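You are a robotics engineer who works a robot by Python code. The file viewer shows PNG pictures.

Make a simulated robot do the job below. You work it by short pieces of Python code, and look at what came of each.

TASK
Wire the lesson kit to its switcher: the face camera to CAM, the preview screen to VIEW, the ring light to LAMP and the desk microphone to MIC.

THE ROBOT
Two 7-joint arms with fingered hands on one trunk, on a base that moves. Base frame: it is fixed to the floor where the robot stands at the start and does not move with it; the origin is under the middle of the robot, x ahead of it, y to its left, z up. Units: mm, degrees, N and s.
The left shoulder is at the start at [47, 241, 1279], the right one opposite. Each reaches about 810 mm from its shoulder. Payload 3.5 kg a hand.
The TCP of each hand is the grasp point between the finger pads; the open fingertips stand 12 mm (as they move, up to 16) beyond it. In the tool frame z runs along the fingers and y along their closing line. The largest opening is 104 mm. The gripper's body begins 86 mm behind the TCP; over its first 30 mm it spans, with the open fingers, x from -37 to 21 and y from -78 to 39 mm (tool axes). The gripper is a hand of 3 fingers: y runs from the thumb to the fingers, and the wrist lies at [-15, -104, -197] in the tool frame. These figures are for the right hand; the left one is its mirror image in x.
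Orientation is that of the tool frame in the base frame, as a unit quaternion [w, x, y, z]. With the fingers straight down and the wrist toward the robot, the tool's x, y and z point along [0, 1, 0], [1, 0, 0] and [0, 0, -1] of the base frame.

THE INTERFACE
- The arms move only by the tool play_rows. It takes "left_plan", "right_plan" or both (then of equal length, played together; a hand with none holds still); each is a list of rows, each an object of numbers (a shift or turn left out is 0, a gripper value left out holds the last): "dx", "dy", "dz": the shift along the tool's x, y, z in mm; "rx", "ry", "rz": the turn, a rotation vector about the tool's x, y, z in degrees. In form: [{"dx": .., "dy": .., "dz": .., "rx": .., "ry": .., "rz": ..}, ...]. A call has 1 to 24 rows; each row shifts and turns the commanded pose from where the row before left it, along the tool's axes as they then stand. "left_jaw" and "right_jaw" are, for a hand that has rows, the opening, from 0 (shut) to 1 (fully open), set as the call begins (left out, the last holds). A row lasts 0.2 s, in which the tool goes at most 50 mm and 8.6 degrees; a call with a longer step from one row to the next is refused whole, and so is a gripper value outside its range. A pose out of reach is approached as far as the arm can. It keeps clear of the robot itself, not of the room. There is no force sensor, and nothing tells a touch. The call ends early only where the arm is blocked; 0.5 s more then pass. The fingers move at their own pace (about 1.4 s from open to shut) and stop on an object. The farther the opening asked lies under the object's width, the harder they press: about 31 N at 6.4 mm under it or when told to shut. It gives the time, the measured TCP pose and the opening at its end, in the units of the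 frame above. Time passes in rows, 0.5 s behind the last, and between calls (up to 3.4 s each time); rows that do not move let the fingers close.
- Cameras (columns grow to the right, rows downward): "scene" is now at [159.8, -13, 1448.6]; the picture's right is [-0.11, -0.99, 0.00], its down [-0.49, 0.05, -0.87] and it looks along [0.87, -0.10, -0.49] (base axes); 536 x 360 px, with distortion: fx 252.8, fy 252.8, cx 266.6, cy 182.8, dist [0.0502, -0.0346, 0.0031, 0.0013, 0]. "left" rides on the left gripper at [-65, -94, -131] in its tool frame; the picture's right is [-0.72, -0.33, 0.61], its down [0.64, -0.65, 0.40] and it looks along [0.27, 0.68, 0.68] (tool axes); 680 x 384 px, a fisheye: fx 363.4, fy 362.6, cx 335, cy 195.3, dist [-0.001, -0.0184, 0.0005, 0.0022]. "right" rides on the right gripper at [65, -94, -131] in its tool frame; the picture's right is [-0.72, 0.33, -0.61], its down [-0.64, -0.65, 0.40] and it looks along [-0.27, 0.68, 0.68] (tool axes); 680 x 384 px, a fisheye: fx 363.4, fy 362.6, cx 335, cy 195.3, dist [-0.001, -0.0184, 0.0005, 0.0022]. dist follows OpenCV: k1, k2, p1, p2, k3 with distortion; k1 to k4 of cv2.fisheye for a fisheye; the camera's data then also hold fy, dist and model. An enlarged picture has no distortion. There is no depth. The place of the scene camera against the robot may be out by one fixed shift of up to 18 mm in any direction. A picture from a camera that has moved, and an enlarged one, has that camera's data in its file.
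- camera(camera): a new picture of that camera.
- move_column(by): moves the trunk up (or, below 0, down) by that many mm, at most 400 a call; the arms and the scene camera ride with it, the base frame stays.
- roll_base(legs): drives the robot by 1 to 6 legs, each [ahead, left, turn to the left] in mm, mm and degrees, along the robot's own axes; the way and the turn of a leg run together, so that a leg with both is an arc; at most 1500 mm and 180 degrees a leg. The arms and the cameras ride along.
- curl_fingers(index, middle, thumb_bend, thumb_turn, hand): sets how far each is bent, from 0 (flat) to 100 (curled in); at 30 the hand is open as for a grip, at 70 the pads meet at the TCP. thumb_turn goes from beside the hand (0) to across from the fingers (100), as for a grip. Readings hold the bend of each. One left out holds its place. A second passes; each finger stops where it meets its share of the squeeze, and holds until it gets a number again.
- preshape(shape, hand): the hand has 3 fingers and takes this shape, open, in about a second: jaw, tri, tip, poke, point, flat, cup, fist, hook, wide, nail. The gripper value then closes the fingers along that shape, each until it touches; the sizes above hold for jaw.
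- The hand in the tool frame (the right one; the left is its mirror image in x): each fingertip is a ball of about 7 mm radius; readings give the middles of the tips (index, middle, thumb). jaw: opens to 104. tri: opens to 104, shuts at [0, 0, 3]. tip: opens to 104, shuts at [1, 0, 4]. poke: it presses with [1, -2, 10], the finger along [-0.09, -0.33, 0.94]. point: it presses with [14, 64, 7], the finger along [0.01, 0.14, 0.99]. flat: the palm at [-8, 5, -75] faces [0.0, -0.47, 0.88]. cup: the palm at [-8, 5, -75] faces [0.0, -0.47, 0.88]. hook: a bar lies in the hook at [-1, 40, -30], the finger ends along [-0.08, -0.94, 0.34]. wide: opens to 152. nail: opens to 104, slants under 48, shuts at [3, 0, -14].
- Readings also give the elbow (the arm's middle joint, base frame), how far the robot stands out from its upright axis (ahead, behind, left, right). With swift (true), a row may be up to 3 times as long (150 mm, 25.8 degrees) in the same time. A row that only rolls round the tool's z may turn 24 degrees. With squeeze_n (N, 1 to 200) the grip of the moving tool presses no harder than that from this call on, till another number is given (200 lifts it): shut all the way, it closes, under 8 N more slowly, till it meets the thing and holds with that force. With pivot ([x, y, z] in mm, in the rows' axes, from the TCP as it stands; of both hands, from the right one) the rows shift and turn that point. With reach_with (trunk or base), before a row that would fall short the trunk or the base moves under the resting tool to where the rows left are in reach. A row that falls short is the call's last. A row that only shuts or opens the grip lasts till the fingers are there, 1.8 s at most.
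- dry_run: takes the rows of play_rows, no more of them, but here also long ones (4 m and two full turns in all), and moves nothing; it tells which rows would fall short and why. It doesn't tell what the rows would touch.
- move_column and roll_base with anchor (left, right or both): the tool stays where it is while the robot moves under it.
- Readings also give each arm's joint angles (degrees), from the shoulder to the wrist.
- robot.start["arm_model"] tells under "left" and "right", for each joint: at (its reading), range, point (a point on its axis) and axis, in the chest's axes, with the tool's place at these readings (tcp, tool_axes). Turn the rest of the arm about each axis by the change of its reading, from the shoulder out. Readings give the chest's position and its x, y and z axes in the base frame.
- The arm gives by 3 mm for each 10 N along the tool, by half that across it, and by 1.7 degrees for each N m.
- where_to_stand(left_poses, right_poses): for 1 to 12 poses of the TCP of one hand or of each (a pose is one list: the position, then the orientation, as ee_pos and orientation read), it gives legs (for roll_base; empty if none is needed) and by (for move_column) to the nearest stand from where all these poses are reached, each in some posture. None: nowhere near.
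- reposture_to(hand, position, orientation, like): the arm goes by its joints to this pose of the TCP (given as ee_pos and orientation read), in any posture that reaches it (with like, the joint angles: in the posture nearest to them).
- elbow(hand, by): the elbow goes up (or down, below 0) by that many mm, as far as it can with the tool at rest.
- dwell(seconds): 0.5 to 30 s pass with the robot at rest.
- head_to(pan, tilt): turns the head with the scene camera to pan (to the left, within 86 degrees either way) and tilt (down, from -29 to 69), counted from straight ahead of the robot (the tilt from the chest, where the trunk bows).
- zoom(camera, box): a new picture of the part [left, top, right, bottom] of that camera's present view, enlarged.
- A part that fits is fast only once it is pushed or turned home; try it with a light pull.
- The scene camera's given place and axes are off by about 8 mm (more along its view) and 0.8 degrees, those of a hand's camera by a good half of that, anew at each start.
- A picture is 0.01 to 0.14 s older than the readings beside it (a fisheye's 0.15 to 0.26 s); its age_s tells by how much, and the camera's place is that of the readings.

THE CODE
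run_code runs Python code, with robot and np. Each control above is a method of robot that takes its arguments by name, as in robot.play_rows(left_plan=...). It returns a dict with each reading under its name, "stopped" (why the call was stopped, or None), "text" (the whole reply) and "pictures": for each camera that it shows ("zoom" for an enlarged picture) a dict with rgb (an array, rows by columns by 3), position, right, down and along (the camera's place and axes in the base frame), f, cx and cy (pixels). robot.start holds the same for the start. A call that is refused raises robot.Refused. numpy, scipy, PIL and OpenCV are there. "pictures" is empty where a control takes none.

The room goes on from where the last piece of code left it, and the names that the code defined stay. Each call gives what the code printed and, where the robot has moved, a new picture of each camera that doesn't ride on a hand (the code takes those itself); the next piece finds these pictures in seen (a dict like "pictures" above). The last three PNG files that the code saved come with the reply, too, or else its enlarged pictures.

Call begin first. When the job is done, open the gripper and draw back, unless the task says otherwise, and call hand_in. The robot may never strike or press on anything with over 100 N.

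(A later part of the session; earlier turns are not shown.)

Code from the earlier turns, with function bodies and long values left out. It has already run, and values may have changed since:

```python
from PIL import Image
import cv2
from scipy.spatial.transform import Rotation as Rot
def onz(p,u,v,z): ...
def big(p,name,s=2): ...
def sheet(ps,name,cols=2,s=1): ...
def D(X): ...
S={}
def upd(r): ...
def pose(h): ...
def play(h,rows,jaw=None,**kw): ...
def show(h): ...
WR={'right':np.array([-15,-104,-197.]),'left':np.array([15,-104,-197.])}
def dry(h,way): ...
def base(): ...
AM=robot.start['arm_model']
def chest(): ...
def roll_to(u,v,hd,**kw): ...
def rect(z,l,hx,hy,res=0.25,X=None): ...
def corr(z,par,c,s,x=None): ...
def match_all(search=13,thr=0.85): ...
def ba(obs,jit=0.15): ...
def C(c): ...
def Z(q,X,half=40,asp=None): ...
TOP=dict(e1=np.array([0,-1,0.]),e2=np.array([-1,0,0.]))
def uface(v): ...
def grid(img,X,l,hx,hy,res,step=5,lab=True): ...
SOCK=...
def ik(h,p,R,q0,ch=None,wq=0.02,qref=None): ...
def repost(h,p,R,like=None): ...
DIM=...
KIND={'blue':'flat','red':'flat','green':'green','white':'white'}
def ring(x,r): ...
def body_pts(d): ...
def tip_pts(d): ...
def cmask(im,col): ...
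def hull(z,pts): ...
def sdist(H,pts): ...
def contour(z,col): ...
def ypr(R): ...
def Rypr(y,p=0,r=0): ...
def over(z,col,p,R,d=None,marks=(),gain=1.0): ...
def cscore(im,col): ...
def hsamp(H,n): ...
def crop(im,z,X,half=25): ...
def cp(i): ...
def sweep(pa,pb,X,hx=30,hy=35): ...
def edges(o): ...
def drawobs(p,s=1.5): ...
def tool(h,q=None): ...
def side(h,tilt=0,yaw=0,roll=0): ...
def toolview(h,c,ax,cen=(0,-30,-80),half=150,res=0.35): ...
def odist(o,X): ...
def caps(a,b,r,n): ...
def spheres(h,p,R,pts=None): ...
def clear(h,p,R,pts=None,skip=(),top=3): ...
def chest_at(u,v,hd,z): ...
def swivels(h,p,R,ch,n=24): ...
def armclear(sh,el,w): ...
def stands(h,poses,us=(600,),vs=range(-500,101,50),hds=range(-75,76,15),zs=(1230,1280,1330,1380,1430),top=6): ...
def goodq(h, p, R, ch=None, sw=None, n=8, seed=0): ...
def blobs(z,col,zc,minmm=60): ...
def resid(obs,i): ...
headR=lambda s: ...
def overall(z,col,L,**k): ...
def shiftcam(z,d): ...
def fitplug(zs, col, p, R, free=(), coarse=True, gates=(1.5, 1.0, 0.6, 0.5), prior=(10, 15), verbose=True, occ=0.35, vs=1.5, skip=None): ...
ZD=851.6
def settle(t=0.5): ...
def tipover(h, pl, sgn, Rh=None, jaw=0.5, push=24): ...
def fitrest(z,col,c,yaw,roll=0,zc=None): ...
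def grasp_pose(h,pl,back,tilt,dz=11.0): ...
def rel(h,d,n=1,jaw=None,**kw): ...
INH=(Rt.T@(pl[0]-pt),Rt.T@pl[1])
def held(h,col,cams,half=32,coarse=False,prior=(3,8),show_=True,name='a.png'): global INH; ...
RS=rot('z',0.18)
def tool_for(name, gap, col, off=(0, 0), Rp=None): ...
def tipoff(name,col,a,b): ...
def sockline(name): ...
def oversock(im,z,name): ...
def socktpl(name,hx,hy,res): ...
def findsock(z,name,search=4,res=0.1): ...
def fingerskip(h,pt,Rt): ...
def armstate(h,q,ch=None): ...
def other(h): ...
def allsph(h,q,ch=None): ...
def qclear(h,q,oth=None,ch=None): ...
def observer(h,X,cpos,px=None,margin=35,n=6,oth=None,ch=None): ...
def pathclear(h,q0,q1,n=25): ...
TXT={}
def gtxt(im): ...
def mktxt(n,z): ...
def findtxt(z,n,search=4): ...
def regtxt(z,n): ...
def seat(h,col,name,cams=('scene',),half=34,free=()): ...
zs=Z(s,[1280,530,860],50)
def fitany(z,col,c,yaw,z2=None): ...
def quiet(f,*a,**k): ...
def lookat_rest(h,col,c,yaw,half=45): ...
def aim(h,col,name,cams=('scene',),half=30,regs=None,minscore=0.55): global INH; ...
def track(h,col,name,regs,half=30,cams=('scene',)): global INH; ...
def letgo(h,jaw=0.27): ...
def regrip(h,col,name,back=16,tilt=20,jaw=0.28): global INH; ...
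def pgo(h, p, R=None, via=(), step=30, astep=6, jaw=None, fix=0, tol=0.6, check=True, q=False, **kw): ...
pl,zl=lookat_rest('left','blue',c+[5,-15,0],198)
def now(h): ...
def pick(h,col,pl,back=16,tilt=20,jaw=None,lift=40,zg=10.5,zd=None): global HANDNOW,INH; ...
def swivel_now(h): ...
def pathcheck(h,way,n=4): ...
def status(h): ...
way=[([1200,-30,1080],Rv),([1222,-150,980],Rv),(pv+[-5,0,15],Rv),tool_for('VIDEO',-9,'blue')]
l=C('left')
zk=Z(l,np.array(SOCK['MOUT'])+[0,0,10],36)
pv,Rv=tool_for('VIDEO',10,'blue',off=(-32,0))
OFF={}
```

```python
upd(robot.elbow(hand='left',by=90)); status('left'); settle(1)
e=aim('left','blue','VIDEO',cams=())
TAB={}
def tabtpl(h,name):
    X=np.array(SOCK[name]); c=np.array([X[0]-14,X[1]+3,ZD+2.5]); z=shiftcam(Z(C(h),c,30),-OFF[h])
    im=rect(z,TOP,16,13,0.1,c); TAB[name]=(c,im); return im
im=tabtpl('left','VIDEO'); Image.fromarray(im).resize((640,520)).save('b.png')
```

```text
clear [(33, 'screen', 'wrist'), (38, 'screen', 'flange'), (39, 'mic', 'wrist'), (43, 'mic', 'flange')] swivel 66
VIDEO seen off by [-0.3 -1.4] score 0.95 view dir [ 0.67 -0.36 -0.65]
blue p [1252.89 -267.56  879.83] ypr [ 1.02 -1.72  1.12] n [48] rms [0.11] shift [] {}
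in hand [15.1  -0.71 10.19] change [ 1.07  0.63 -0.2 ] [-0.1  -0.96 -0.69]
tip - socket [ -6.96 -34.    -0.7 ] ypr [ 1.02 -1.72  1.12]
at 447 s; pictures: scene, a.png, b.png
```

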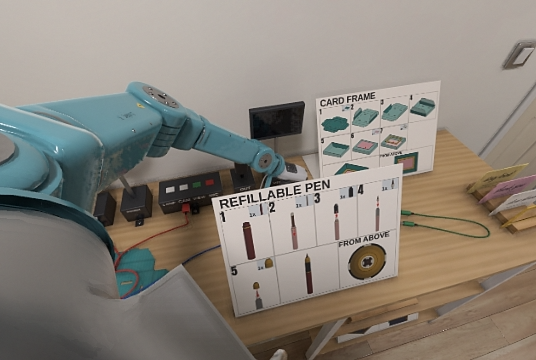

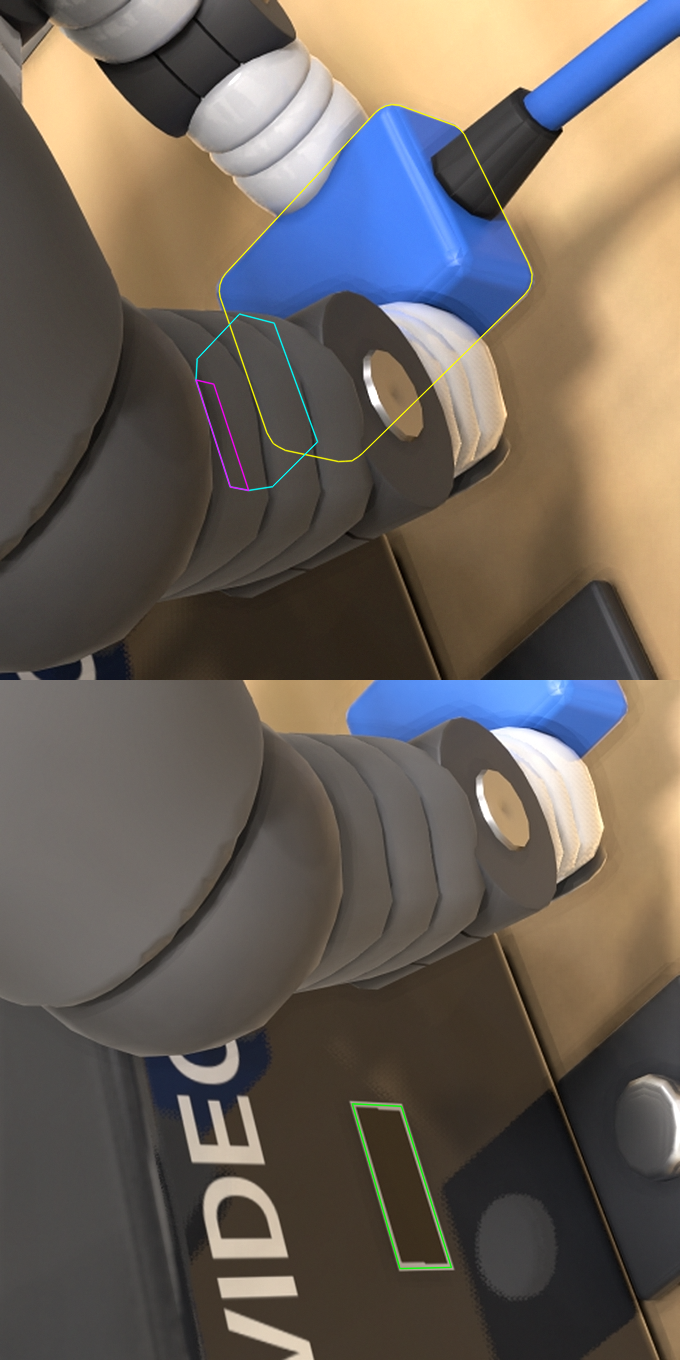

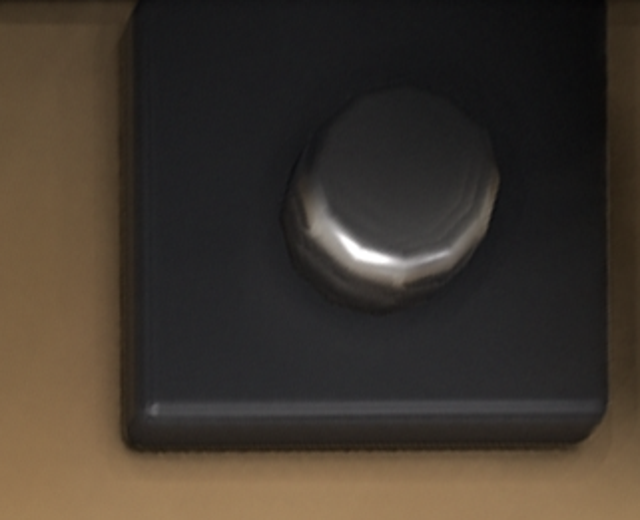

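```python
def findtab(z,name,search=4):
    c,T=TAB[name]; f=lambda im: cv2.GaussianBlur(np.log(np.clip(im.astype(np.float32)[...,0],15,110)),(0,0),1.5)
    I=f(rect(z,TOP,16+search,13+search,0.1,c)); T=f(T)
    # only the front part of the tab: the rest may be hidden by the thumb
    k=100; m=cv2.matchTemplate(I[k:],T[k:],cv2.TM_CCOEFF_NORMED); _,mx,_,(a,b)=cv2.minMaxLoc(m)
    off=np.array([-(b*0.1-search),-(a*0.1-search),0]); d=c-z['position']; d/=np.linalg.norm(d)
    return off,mx,d
PINCH=np.array([-1.33,-1.7,6.57])
def track1(h,col,name,reg='tab',half=30,back=16):
    """own camera only; depth along the ray is held to the pinch point measured by stereo"""
    global INH
    l=C(h); pt,Rt=tool(h,l)
    if reg=='tab': zk=Z(l,TAB[name][0],28); off,mx,d=findtab(zk,name)
    else: zk=Z(l,np.array(SOCK[reg])+[0,0,6],half); off,mx,d=quiet(findsock,zk,reg)
    if mx>0.7: OFF[h]=off-d*(off@d)
    p0=pt+Rt@INH[0]-OFF[h]; R0=Rt@INH[1]; z=shiftcam(Z(l,p0-R0[:,0]*10,half),-OFF[h])
    a,b,_=fitplug([z],col,p0,R0,prior=(1.0,4),coarse=False,skip=fingerskip(h,pt-OFF[h],Rt),verbose=False); im=oversock(over(z,col,a,b,gain=1.2),z,name)
    r=a-b[:,0]*back-z['position']; r/=np.linalg.norm(r); dd=((pt-OFF[h]+Rt@PINCH)-(a-b[:,0]*back))@r; a=a+r*dd
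    INH=(Rt.T@(a+OFF[h]-pt),Rt.T@b); ft=np.array(S[h+'_fingertips']); track1.front=a-SOCK[name]; track1.tip=a+b[:,0]*DIM[KIND[col]]['tl']-SOCK[name]; track1.ypr=ypr(b)
    print('reg',round(mx,2),'front',track1.front.round(1),'tip',track1.tip.round(1),'ypr',ypr(b).round(1),'dd',round(dd,1),'inhand',INH[0].round(1),'fingers',ft[0],ft[2])
    return im
track1('left','blue','VIDEO','VIDEO'); track1('left','blue','VIDEO')
t=track1.tip; rel('left',[-4.5-t[0],-t[1],-t[2]],n=6); settle(1); status('left')
sheet([track1('left','blue','VIDEO'),C('left')],'a.png',2)
```

```text
reg 0.95 front [-16.9 -33.2   0.2] tip [ -7.9 -33.    0.5] ypr [ 1.  -1.7  1.1] dd -1.8 inhand [14.4 -1.6  8.8] fingers [-0.5 13.4  3.7] [ -1.  -16.8   2.2]
reg 1.0 front [-16.8 -33.1   0.2] tip [ -7.8 -32.9   0.6] ypr [ 1.4 -2.1  2.1] dd -0.4 inhand [14.5 -1.8  8.7] fingers [-0.5 13.4  3.7] [ -1.  -16.8   2.2]
clear [(29, 'mic', 'flange'), (35, 'mic', 'wrist'), (36, 'screen', 'flange'), (37, 'screen', 'wrist')] swivel 64
reg 0.55 front [-14.1   0.8   0. ] tip [-5.1  1.1  0.3] ypr [ 1.9 -2.   2.5] dd -0.4 inhand [14.5 -2.   8.7] fingers [-0.5 13.4  3.7] [ -1.  -16.8   2.2]
at 449 s; pictures: scene, a.png
```

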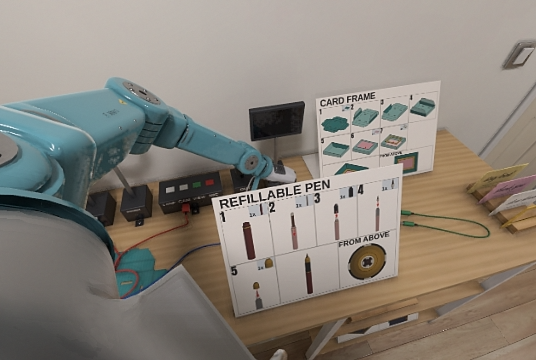

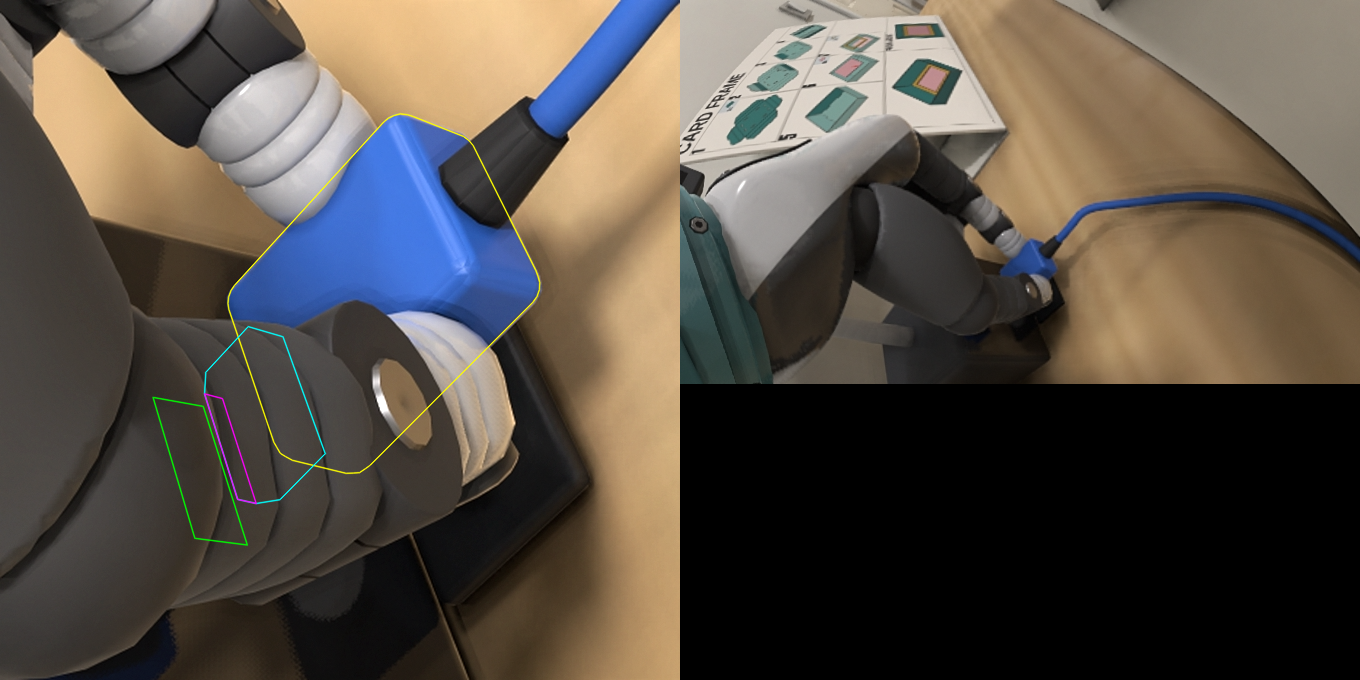

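```python
def findtab(z,name,search=4):
    c,T=TAB[name]; f=lambda im: cv2.GaussianBlur(np.log(np.clip(im.astype(np.float32)[...,0],15,130)),(0,0),1.5)
    I=f(rect(z,TOP,16+search,13+search,0.1,c)); T=f(T); n=int(2*search/0.1)
    r0,r1,c0,c1=165,255,25,110
    m=cv2.matchTemplate(I[r0:r1+n,c0:c1+n],T[r0:r1,c0:c1],cv2.TM_CCOEFF_NORMED); _,mx,_,(a,b)=cv2.minMaxLoc(m)
    off=np.array([-(b*0.1-search),-(a*0.1-search),0]); d=c-z['position']; d/=np.linalg.norm(d)
    return off,mx,d
track1('left','blue','VIDEO')
t=track1.tip; rel('left',[-2-t[0],-t[1],-t[2]],n=2); settle(); ims=[track1('left','blue','VIDEO')]
sheet(ims,'a.png',1)
```

```text
reg 0.91 front [-14.7  -0.7   0.7] tip [-5.7 -0.4  1. ] ypr [ 2.  -2.1  2.6] dd -0.3 inhand [14.5 -2.   8.7] fingers [-0.5 13.4  3.7] [ -1.  -16.8   2.2]
reg 0.91 front [-10.7  -0.3  -0.6] tip [-1.7  0.  -0.2] ypr [ 2.  -2.4  2.7] dd -0.3 inhand [14.6 -2.   8.5] fingers [-0.5 13.4  3.7] [ -1.  -16.8   2.2]
at 451 s; pictures: scene, a.png
```

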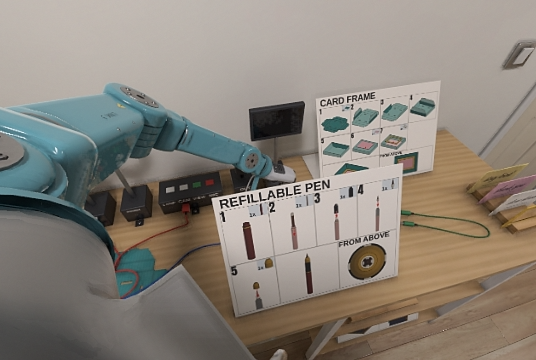

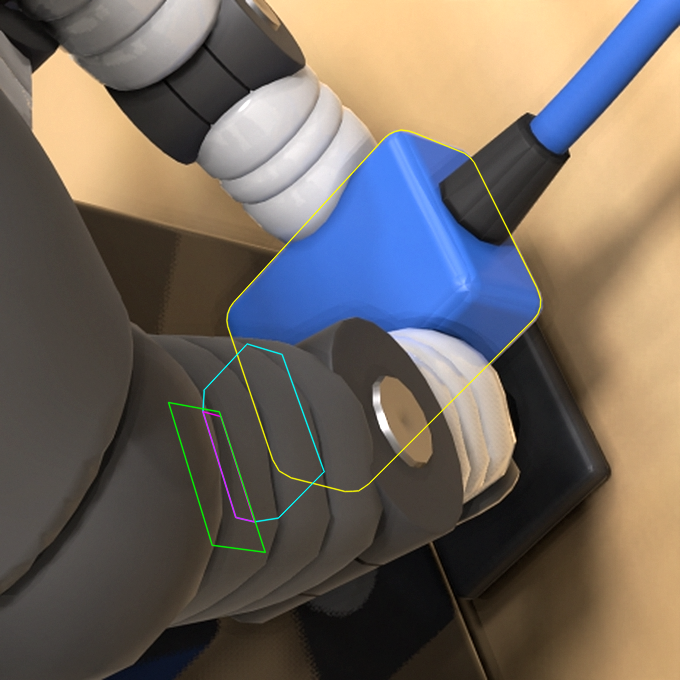

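```python
tot=0; ims=[]
for i in range(4):
    rel('left',[2.5,0,0],n=2); tot+=2.5; settle(); ims.append(track1('left','blue','VIDEO'))
status('left'); sheet(ims,'a.png',2)
```

```text
reg 0.97 front [-8.7 -0.   0.4] tip [0.3 0.  1. ] ypr [ 0.3 -3.7  3.2] dd -0.3 inhand [14.9 -1.5  8. ] fingers [-0.5 13.4  3.7] [  0.5 -15.9   2.5]
reg 0.99 front [-7.5 -0.1  0.6] tip [ 1.4 -0.1  1.2] ypr [ 0.4 -3.8  4. ] dd -0.2 inhand [14.5 -1.   7.9] fingers [-0.8 12.8  4.1] [ -0.6 -15.    1.6]
reg 0.99 front [-6.7 -0.6  0.2] tip [ 2.3 -0.4  0.7] ypr [ 1.2 -3.6  4.2] dd -0.2 inhand [13.9 -1.   8.1] fingers [-0.8 12.8  4.1] [ -0.6 -15.    1.6]
reg 0.99 front [-6.6 -0.4  1. ] tip [ 2.4 -0.   1.5] ypr [ 2.4 -3.2  3.2] dd -0.2 inhand [13.4 -1.3  8.2] fingers [-0.8 12.8  4.1] [ -2.2 -15.2   2.4]
clear [(17, 'mic', 'flange'), (25, 'mic', 'wrist'), (25, 'screen', 'flange'), (27, 'screen', 'wrist')] swivel 72
at 456 s; pictures: scene, a.png
```

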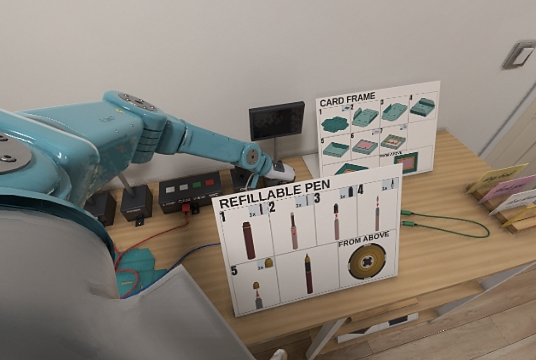

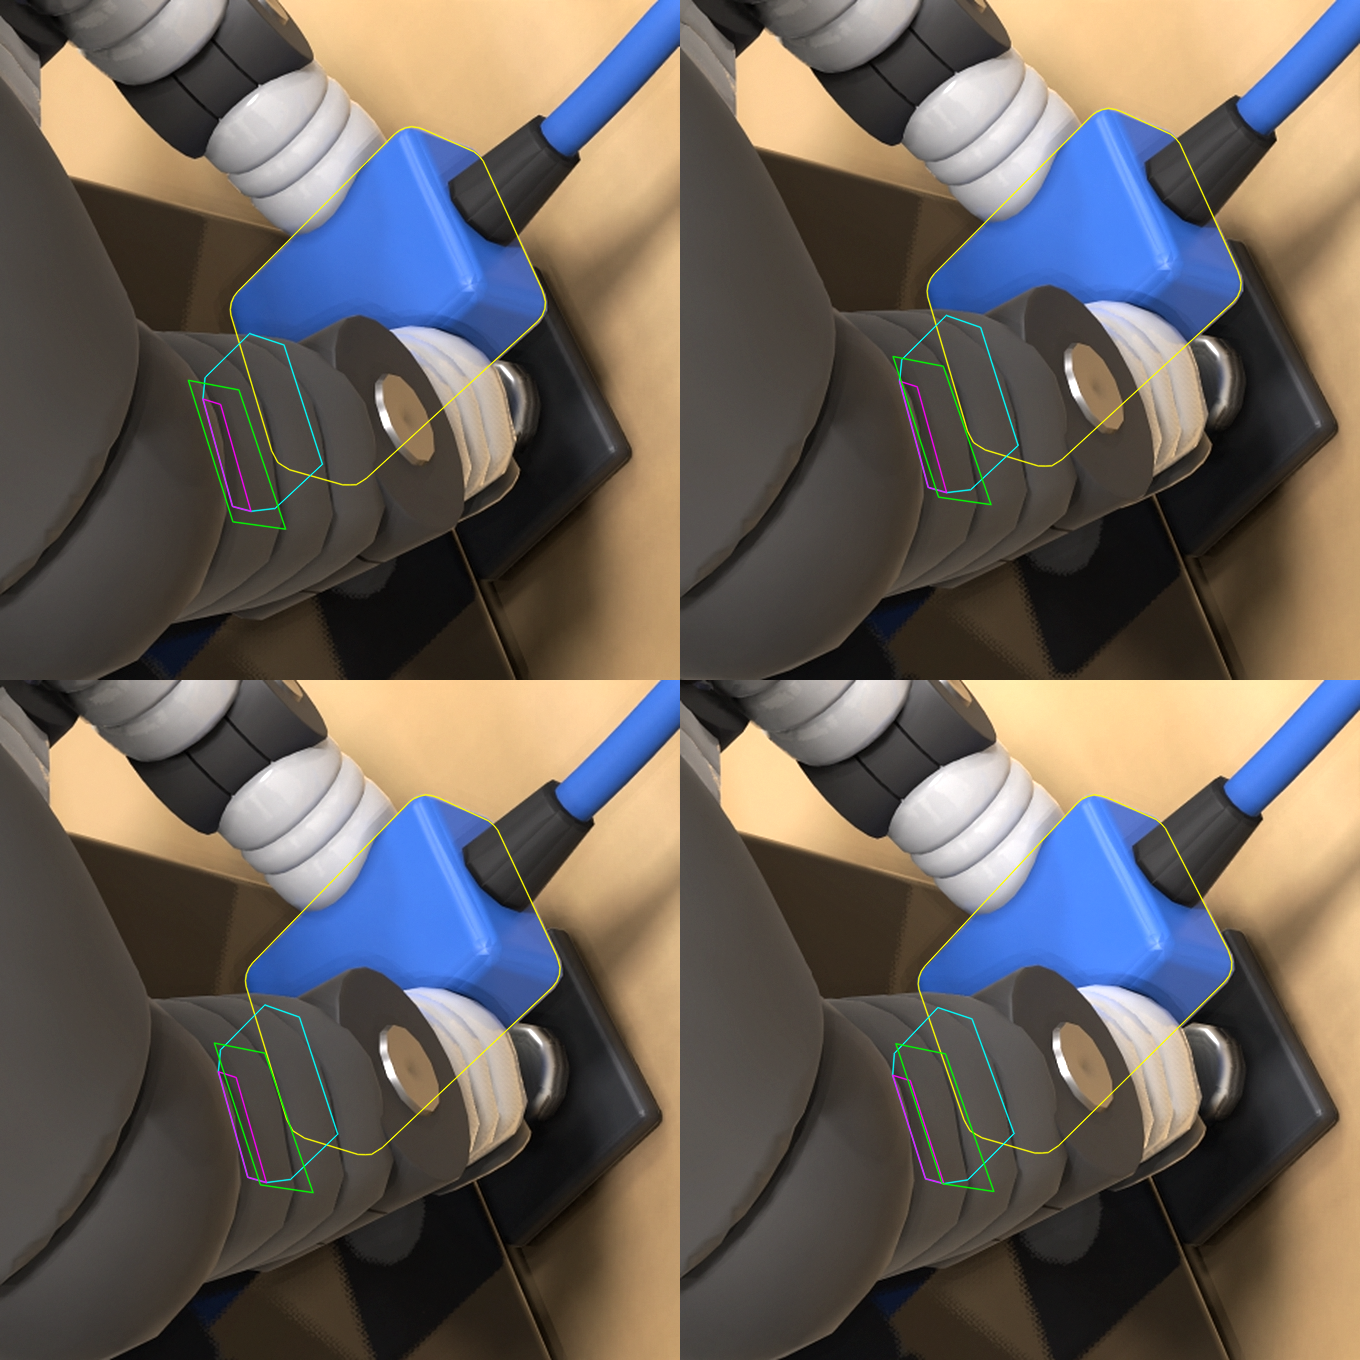

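```python
ims=[]
rel('left',[0,0.4,1.2],n=2); settle(); ims.append(track1('left','blue','VIDEO'))
for i in range(3):
    rel('left',[2.0,0,0],n=2); tot+=2; settle(); ims.append(track1('left','blue','VIDEO'))
    if track1.front[0]<-10.7+tot-9: break
print(tot); status('left'); sheet(ims,'a.png',2)
```

```text
reg 0.98 front [-6.5 -0.1  1.9] tip [2.5 0.3 2.1] ypr [ 2.5 -1.3  3.7] dd 0.2 inhand [13.3 -1.3  8.7] fingers [-0.8 12.8  4.1] [ -2.2 -15.2   2.4]
reg 0.98 front [-4.8 -1.2 -0.3] tip [ 4.2 -0.8 -0.1] ypr [ 2.4 -1.3  3.6] dd -0.1 inhand [13.1 -1.2  8.8] fingers [-0.8 12.8  4.1] [ -2.2 -15.2   2.4]
reg 0.99 front [-4.8 -0.9  0.7] tip [ 4.2 -0.4  1. ] ypr [ 3.1 -1.8  3. ] dd -0.4 inhand [12.8 -1.3  8.7] fingers [-0.8 12.8  4.1] [ -2.2 -15.2   2.4]
reg 0.98 front [-3.6 -1.6 -0.5] tip [ 5.4 -1.1 -0.2] ypr [ 3.4 -2.   2.6] dd -0.2 inhand [12.6 -1.4  8.7] fingers [-0.8 12.8  4.1] [ -2.2 -15.2   2.4]
16.0
clear [(14, 'mic', 'flange'), (21, 'screen', 'flange'), (23, 'mic', 'wrist'), (23, 'screen', 'wrist')] swivel 73
at 460 s; pictures: scene, a.png
```

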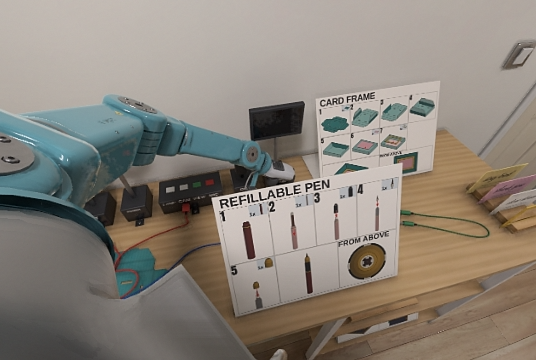

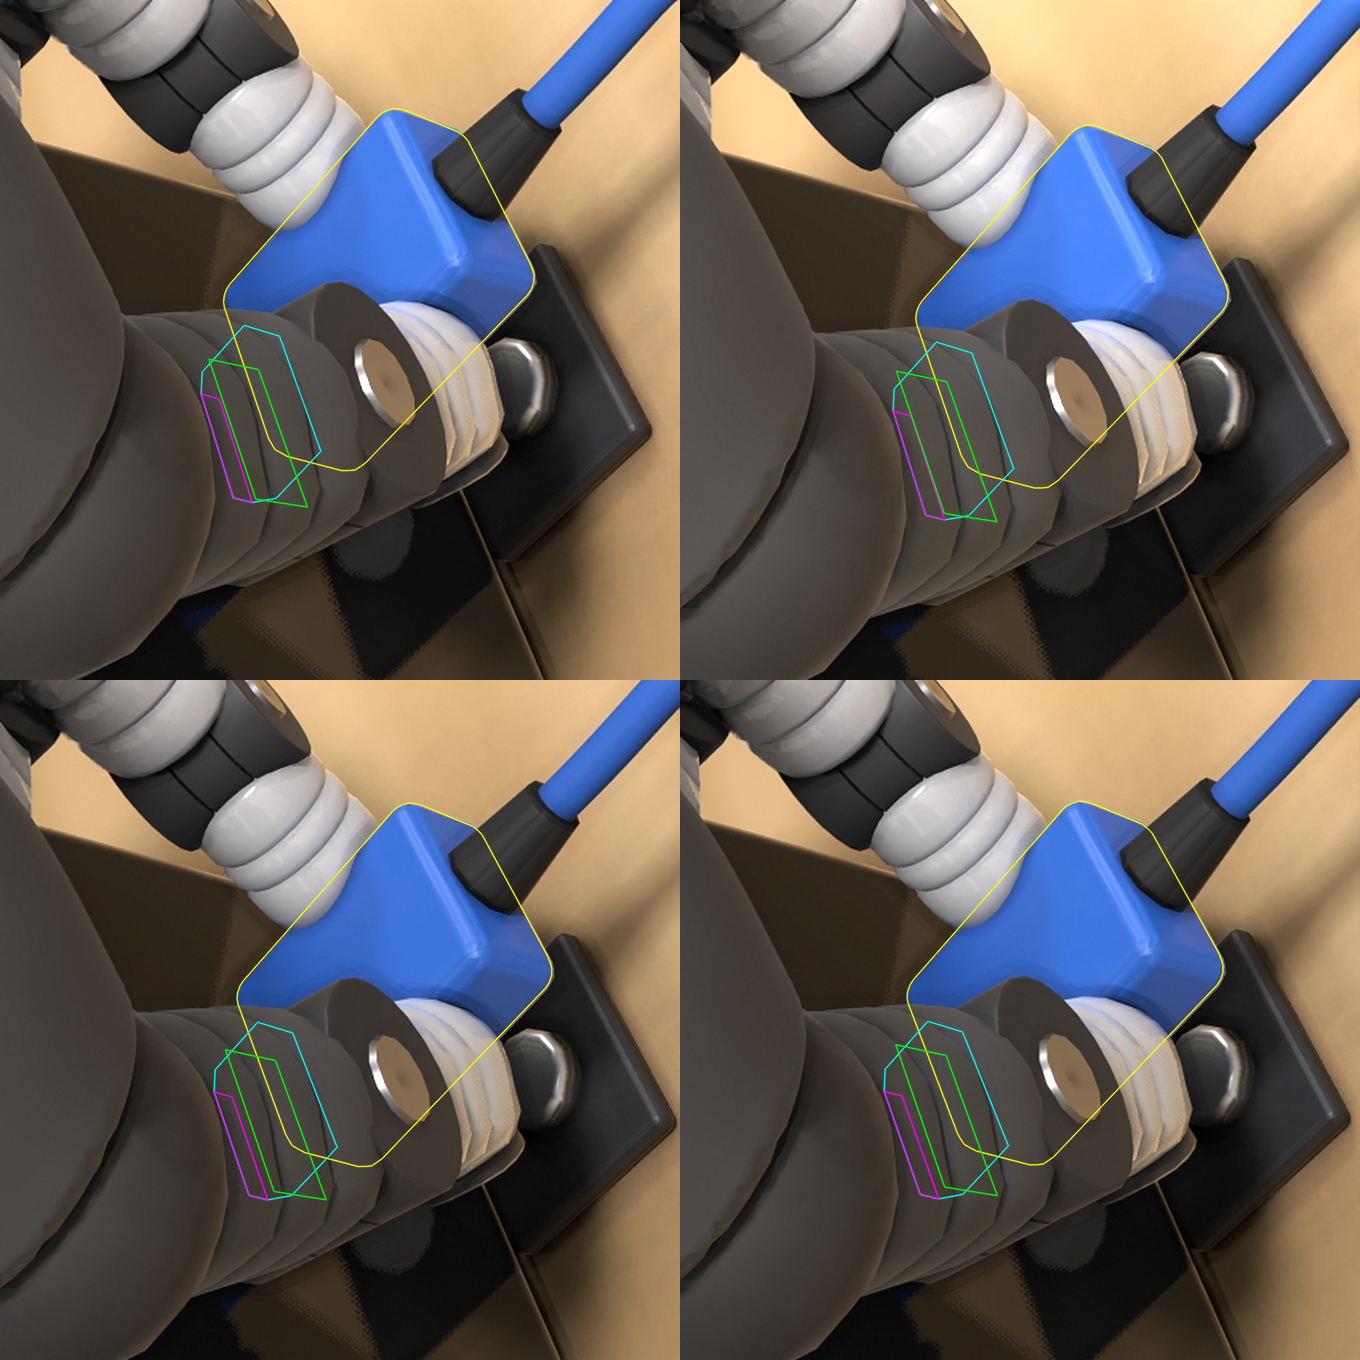

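```python
def depth1(h):
    pt,Rt=now(h); r=Rt@np.array([65 if h=='left' else -65,94,138.]); r/=np.linalg.norm(r); f=track1.front
    t=-(f[1]*r[1]+f[2]*r[2])/(r[1]**2+r[2]**2); return f[0]+t*r[0]
ims=[]
for i in range(3):
    rel('left',[2.0,0.6 if i==0 else 0,0],n=2); tot+=2; settle(); ims.append(track1('left','blue','VIDEO')); print('   depth',depth1('left').round(1),tot)
    if depth1('left')>-0.7: break
status('left'); sheet(ims,'a.png',2)
```

```text
reg 0.98 front [-0.6 -0.3  1.2] tip [ 8.4 -0.   1.4] ypr [ 1.6 -1.5  3.5] dd 0.2 inhand [13.2 -1.   8.7] fingers [-0.8 12.8  4.1] [ -1.7 -14.7   1.8]
   depth -0.2 18.0
clear [(12, 'mic', 'flange'), (19, 'screen', 'flange'), (21, 'screen', 'wrist'), (22, 'mic', 'wrist')] swivel 74
at 461 s; pictures: scene, a.png
```

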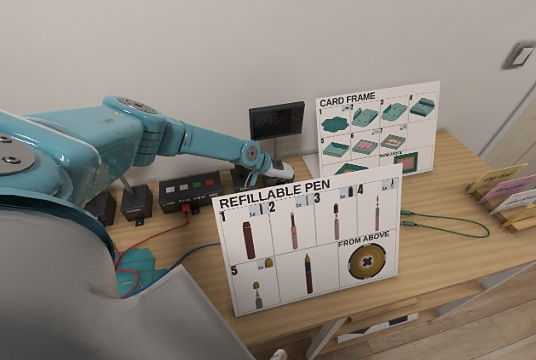

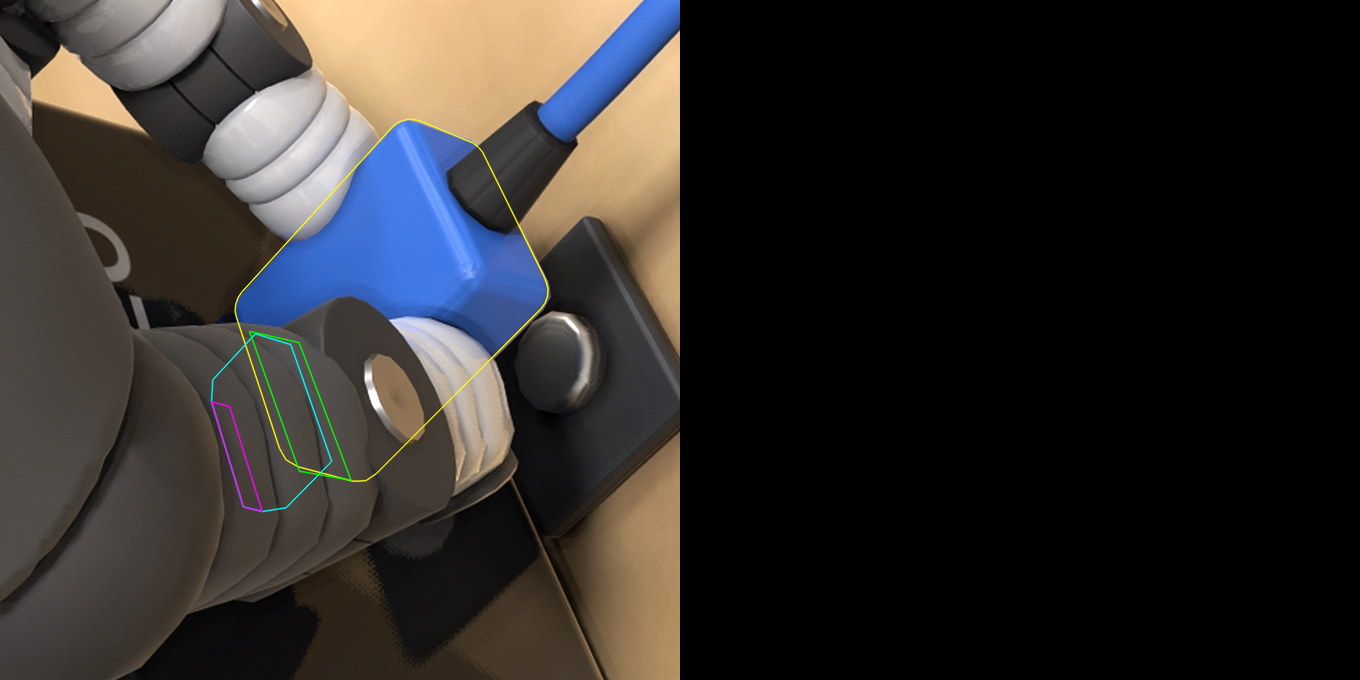

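```python
for d in(2,-9.3,-3): rel('left',[d,0,0],n=3); settle(); track1('left','blue','VIDEO'); print('   depth',depth1('left').round(1))
rel('left',[5,0,0],n=3); rel('left',[-2,0,0],n=2); play('left',[dict(dx=0)],jaw=0.30); settle()
rel('left',[-10,0,28],n=5); rel('left',[-12,25,25],n=4); settle(); status('left')
pgo('left',[1228,-165,965],Rv,step=8); status('left')
def seat1(h,col,name,half=36):
    X=np.array(SOCK[name]); z=regtxt(Z(C(h),X+[-8,0,6],half),name)
    a,b,_=fitplug([z],col,X,RS,prior=(3,5),coarse=False); r=a-z['position']; r/=np.linalg.norm(r); f=a-X; t=-(f[1]*r[1]+f[2]*r[2])/(r[1]**2+r[2]**2); print('front - socket',f+t*r)
    return [over(z,col,a,b,gain=1.3),np.clip(z['rgb']*1.6,0,255).astype(np.uint8)]
sheet(seat1('left','blue','VIDEO'),'a.png',2)
```

```text
reg 0.98 front [ 0.3 -1.2 -0.3] tip [ 9.3 -1.1 -0.1] ypr [ 1.1 -1.3  3.4] dd -0.1 inhand [12.9 -0.8  8.8] fingers [-0.8 12.8  4.1] [ -1.7 -14.7   1.8]
   depth -0.3
reg 0.98 front [-0.7 -0.   1.4] tip [8.3 0.1 1.6] ypr [ 0.8 -1.1  4.1] dd -0.2 inhand [14.3 -0.9  8.5] fingers [-0.8 12.8  4.1] [  0.3 -15.    1.8]
   depth -0.1
reg 0.99 front [-0.9  0.1  1.3] tip [ 8.1 -0.1  1.6] ypr [-1.5 -1.8  4.8] dd -0.1 inhand [15.4 -0.6  8.2] fingers [-0.8 12.8  4.1] [  2.1 -14.9   1.9]
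   depth -0.3
clear [(40, 'screen', 'flange'), (42, 'mic', 'flange'), (42, 'mic', 'palm'), (43, 'screen', 'palm')] swivel 69
left at [1227.05 -165.04  964.61] err [0.95 0.04 0.39] [-0.08 -0.05 -0.08] w 33.8 elbow [1151.  160. 1329.] q [ 56.  76. -94.  93.  62. -13.   2.]
clear [(36, 'poster', 'cam'), (45, 'screen', 'palm'), (46, 'mic', 'palm'), (60, 'mic', 'flange')] swivel 67
VIDEO label off [ 0.1  -2.15] 0.56
blue p [1267.92 -231.74  880.17] ypr [-0.66 -2.01  4.16] n [105] rms [0.09] shift [] {}
front - socket [-0.63  1.28 -1.08]
at 474 s; pictures: scene, a.png
```

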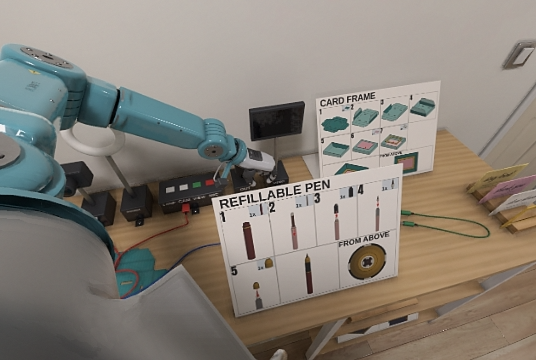

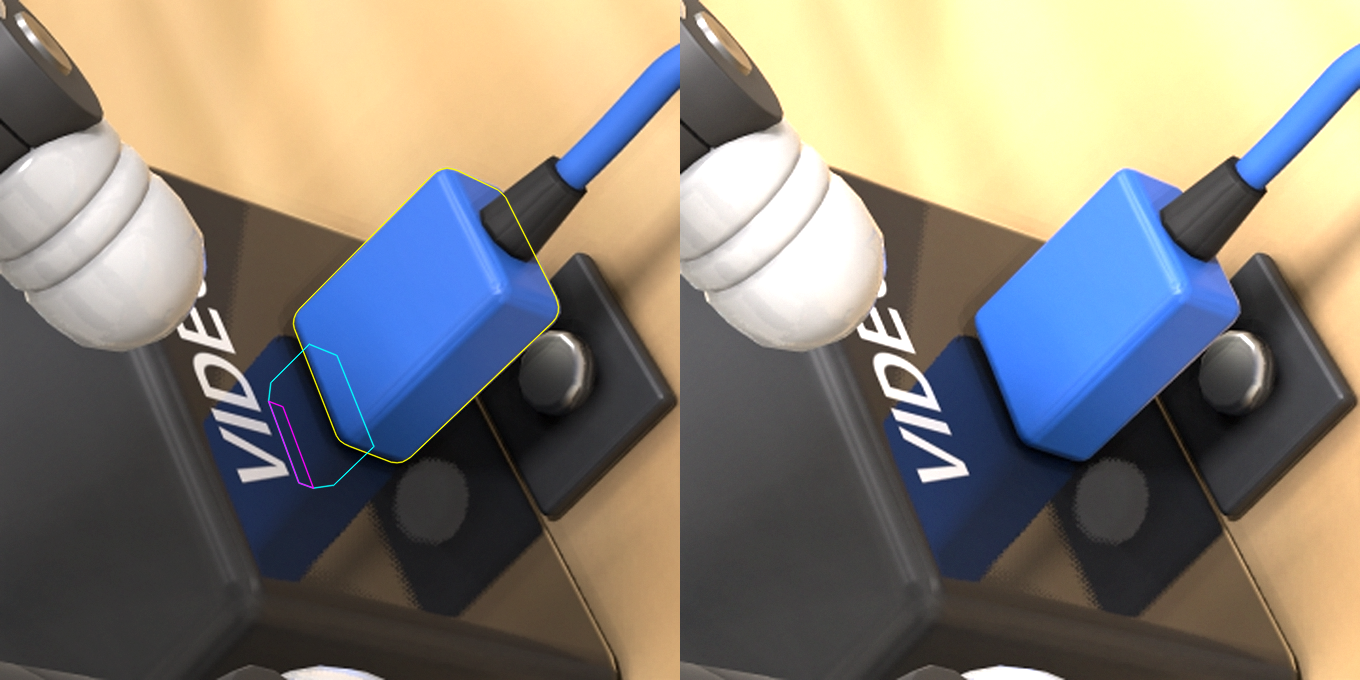

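```python
way=[([1222,-100,1020],Rv),([1205,-20,1090],Rv),([1140,90,1150],Rv)]
pgo('left',way[1][0],Rv,via=way[:1],step=12); status('left')
pgo('left',way[2][0],Rv,step=15); status('left')
roll_to(640,-10,-30,anchor='left'); roll_to(632,84,-30)
show('left'); show('right')
upd(robot.head_to(pan=45,tilt=50)); settle()
big(C('scene'),'a.png')
```

```text
left at [1205.51  -20.69 1089.69] err [-0.51  0.69  0.31] [-0.07 -0.02 -0.1 ] w 33.8 elbow [1072.  300. 1435.] q [ 61. 113. -93. 120. 103. -18. -41.]
clear [(101, 'ring', 'wrist'), (107, 'poster', 'palm'), (108, 'ring', 'flange'), (117, 'ring', 'fore')] swivel 62
left at [1139.63   91.63 1150.67] err [ 0.37 -1.63 -0.67] [-0.07 -0.03 -0.07] w 33.8 elbow [ 930.  374. 1451.] q [ 75. 144. -98. 132. 121. -35. -68.]
clear [(141, 'poster', 'palm'), (150, 'ring', 'palm'), (152, 'ring', 'flange'), (180, 'ring', 'wrist')] swivel 69
base [644.69 -10.6 ] hd -29.9 chest [ 646.59  -15.18 1391.1 ] bow 1.5 out [419.0, 265.0, 605.0, 487.0] travel [-485.0, 269.0]
base [628.93  84.15] hd -30.1 chest [ 635.8    79.93 1390.6 ] bow 1.6 out [419.0, 265.0, 604.0, 488.0] travel [-485.0, 269.0]
left tcp [1129.17  183.37 1151.9 ] y [-0.01 -1.    0.04] z [ 0.19 -0.04 -0.98] w 33.8 elbow [ 950.75  524.42 1384.4 ] wrist [1108.05  295.69 1343.71] q [65.3, 89.8, -73.5, 120.5, 100.4, -43.1, -40.6]
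right tcp [ 577.07 -346.37 1023.2 ] y [ 0.94 -0.34  0.  ] z [ 0. -0. -1.] w 20.9 elbow [ 253.45 -160.   1276.6 ] wrist [ 473.87 -324.95 1220.03] q [-66.8, 28.1, 42.4, 138.7, 60.0, -46.4, -17.4]
at 489 s; pictures: scene, a.png
```

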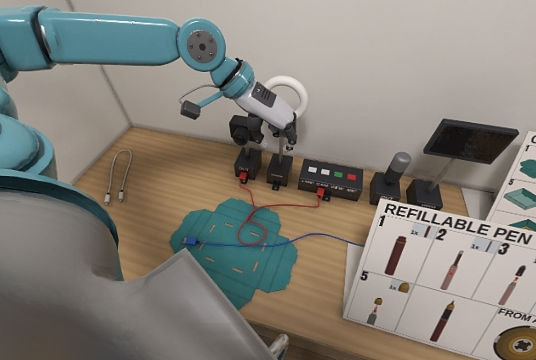

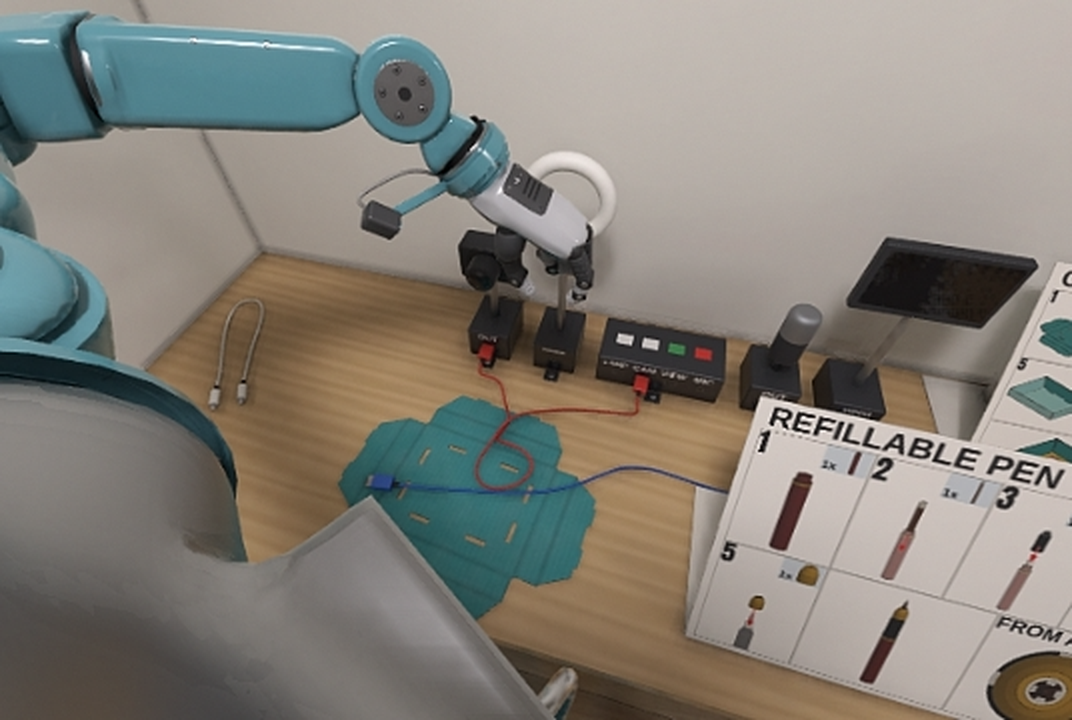

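```python
s=C('scene'); c=onz(s,382/2,481/2,859); print(c)
pgo('left',[1090,300,1170],side('left',10,40),step=20)
upd(robot.move_column(by=-90)); base()
q,pts=goodq('left',[1060,400,1020],side('left',10,95)); print(q,pts[3])
print(pathclear('left',S['left_joint angles'],q))
repost('left',[1060,400,1020],side('left',10,95),q)
pgo('left',[c[0]-15,c[1]+25,925],side('left',10,100),step=15)
l=C('left'); zl=Z(l,c,45); zs=Z(C('scene'),c,45)
Sc=cscore(zl['rgb'],'blue'); sheet([zl,zs,(Sc*255).astype(np.uint8)],'a.png',2)
```

```text
[1009.03  386.82  859.  ]
left at [1088.93  301.25 1170.7 ] err [ 1.07 -1.25 -0.7 ] [-0.11 -0.03  0.12] w 33.8 elbow [ 832.  571. 1450.] q [ 64. 117. -76. 140.  71. -38.  12.]
base [628.88  84.35] hd -30.1 chest [ 647.81   74.55 1299.  ] bow 3.7 out [335.0, 262.0, 568.0, 480.0] travel [-395.0, 359.0]
Traceback (most recent call last):
  File "code96", line 5, in <module>
    q,pts=goodq('left',[1060,400,1020],side('left',10,95)); print(q,pts[3])
                                                                    ~~~^^^
TypeError: 'NoneType' object is not subscriptable
at 493 s; pictures: scene
```

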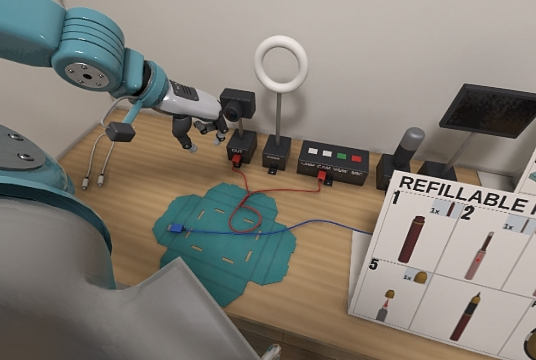

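```python
q,pts=goodq('left',[1130,470,1020],side('left',10,95)); print(q,pts[3])
print(pathclear('left',S['left_joint angles'],q))
repost('left',[1130,470,1020],side('left',10,95),q)
pgo('left',[c[0]-5,c[1]+25,920],side('left',10,100),via=[([1080,450,940],side('left',10,100))],step=15)
l=C('left'); zl=Z(l,c,45); zs=Z(C('scene'),c,45)
Sc=cscore(zl['rgb'],'blue'); sheet([zl,zs,(Sc*255).astype(np.uint8)],'a.png',2)
print(zl['rgb'][340,340],zl['rgb'][600,600])
```

```text
[-17.51  27.89  56.91 128.15  29.27 -94.44   3.12] [ 800.29  451.82 1053.91]
[119. 119. 119. 119. 119. 119. 119. 119. 119. 118. 109.  99.  89.  78.  67.  57.  48.  41.  37.  39.  47.  44.  69. 103. 119.]
left tcp [1129.9   470.06 1020.1 ] y [ 1.    0.09 -0.  ] z [-0.02  0.17 -0.99] w 33.7 elbow [ 801.1   451.82 1056.7 ] wrist [1028.52  442.02 1217.04] q [-17.9, 27.8, 57.0, 127.9, 29.6, -93.9, 3.2]
left at [1004.8   411.65  919.73] err [-0.77  0.17  0.27] [0.04 0.02 0.13] w 33.7 elbow [ 636.  446. 1104.] q [-49.  11.  37. 142.   9. -69.  28.]
[ 63  98 173] [ 58 111 109]
at 501 s; pictures: scene, a.png
```

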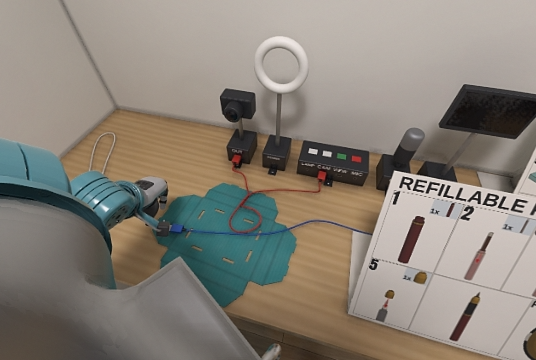

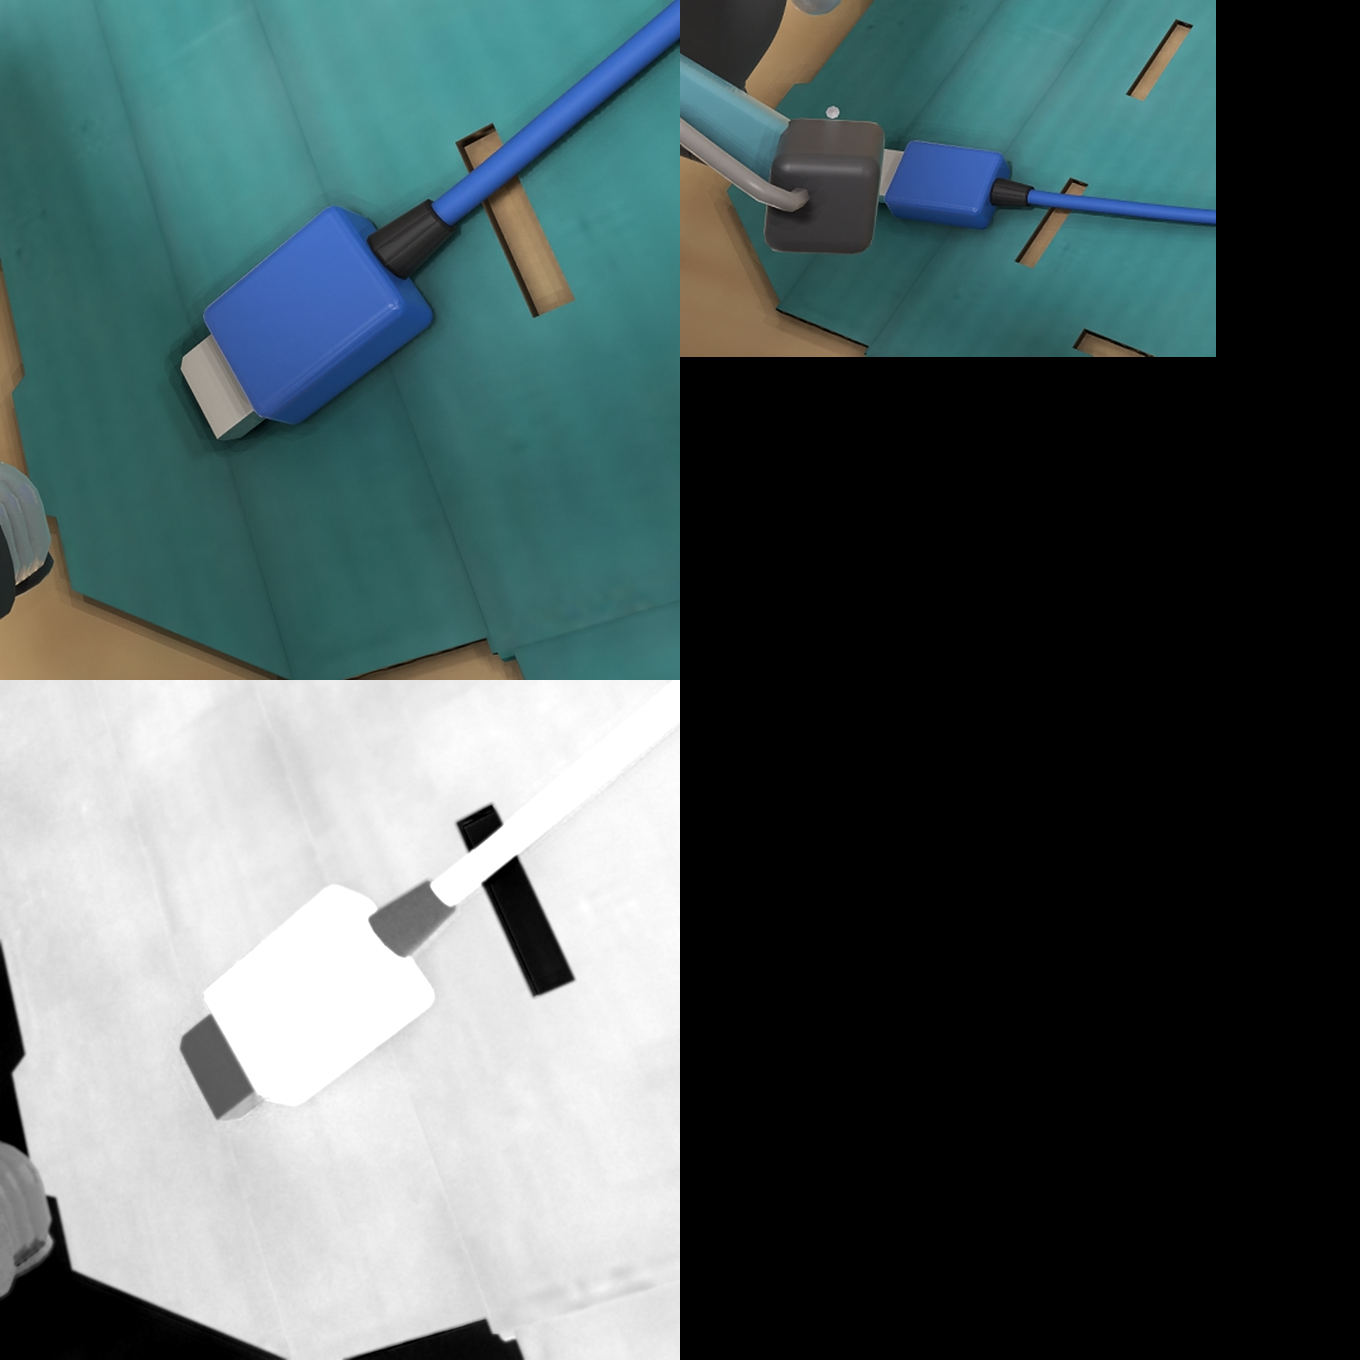

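```python
_cs=cscore
def cscore(im,col):
    sc=_cs(im,col)
    if col=='blue':
        f=cv2.GaussianBlur(im.astype(np.float32),(0,0),0.7); r,g,b=f[...,0],f[...,1],f[...,2]; s=r+g+b+40
        teal=np.clip(((g-r)/s-0.04)/0.05,0,1)*np.clip(1-(b-g)/s/0.11,0,1); sc=sc*(1-teal)
    return sc
ZC=853.5
pl=fitrest(zl,'blue',c,100,0,ZC+5.6); fitplug([zl,zs],'blue',*pl,coarse=False)
pick('left','blue',pl,tilt=20,zd=ZC,zg=11)
```

```text
blue rest [1006.3   399.15  859.1 ] 96.7
blue p [1005.51  398.42  860.79] ypr [96.91 -0.72 -1.12] n [110, 111] rms [0.05, 0.09] shift [ 0.88  1.14 -1.53] {}
blue rest [1006.36  399.98  859.1 ] 96.5
at [0.11 0.13 0.51]
w 17.0 [[-2.3, 13.9, 4.3], [7.7, -2.3, -58.4], [-1.4, -17.1, 2.1]]
blue p [1005.68  398.48  895.9 ] ypr [94.69  0.41  2.14] n [55] rms [0.11] shift [] {}
in hand [12.75 -0.5  12.17]
at 507 s; pictures: scene, a.png
```

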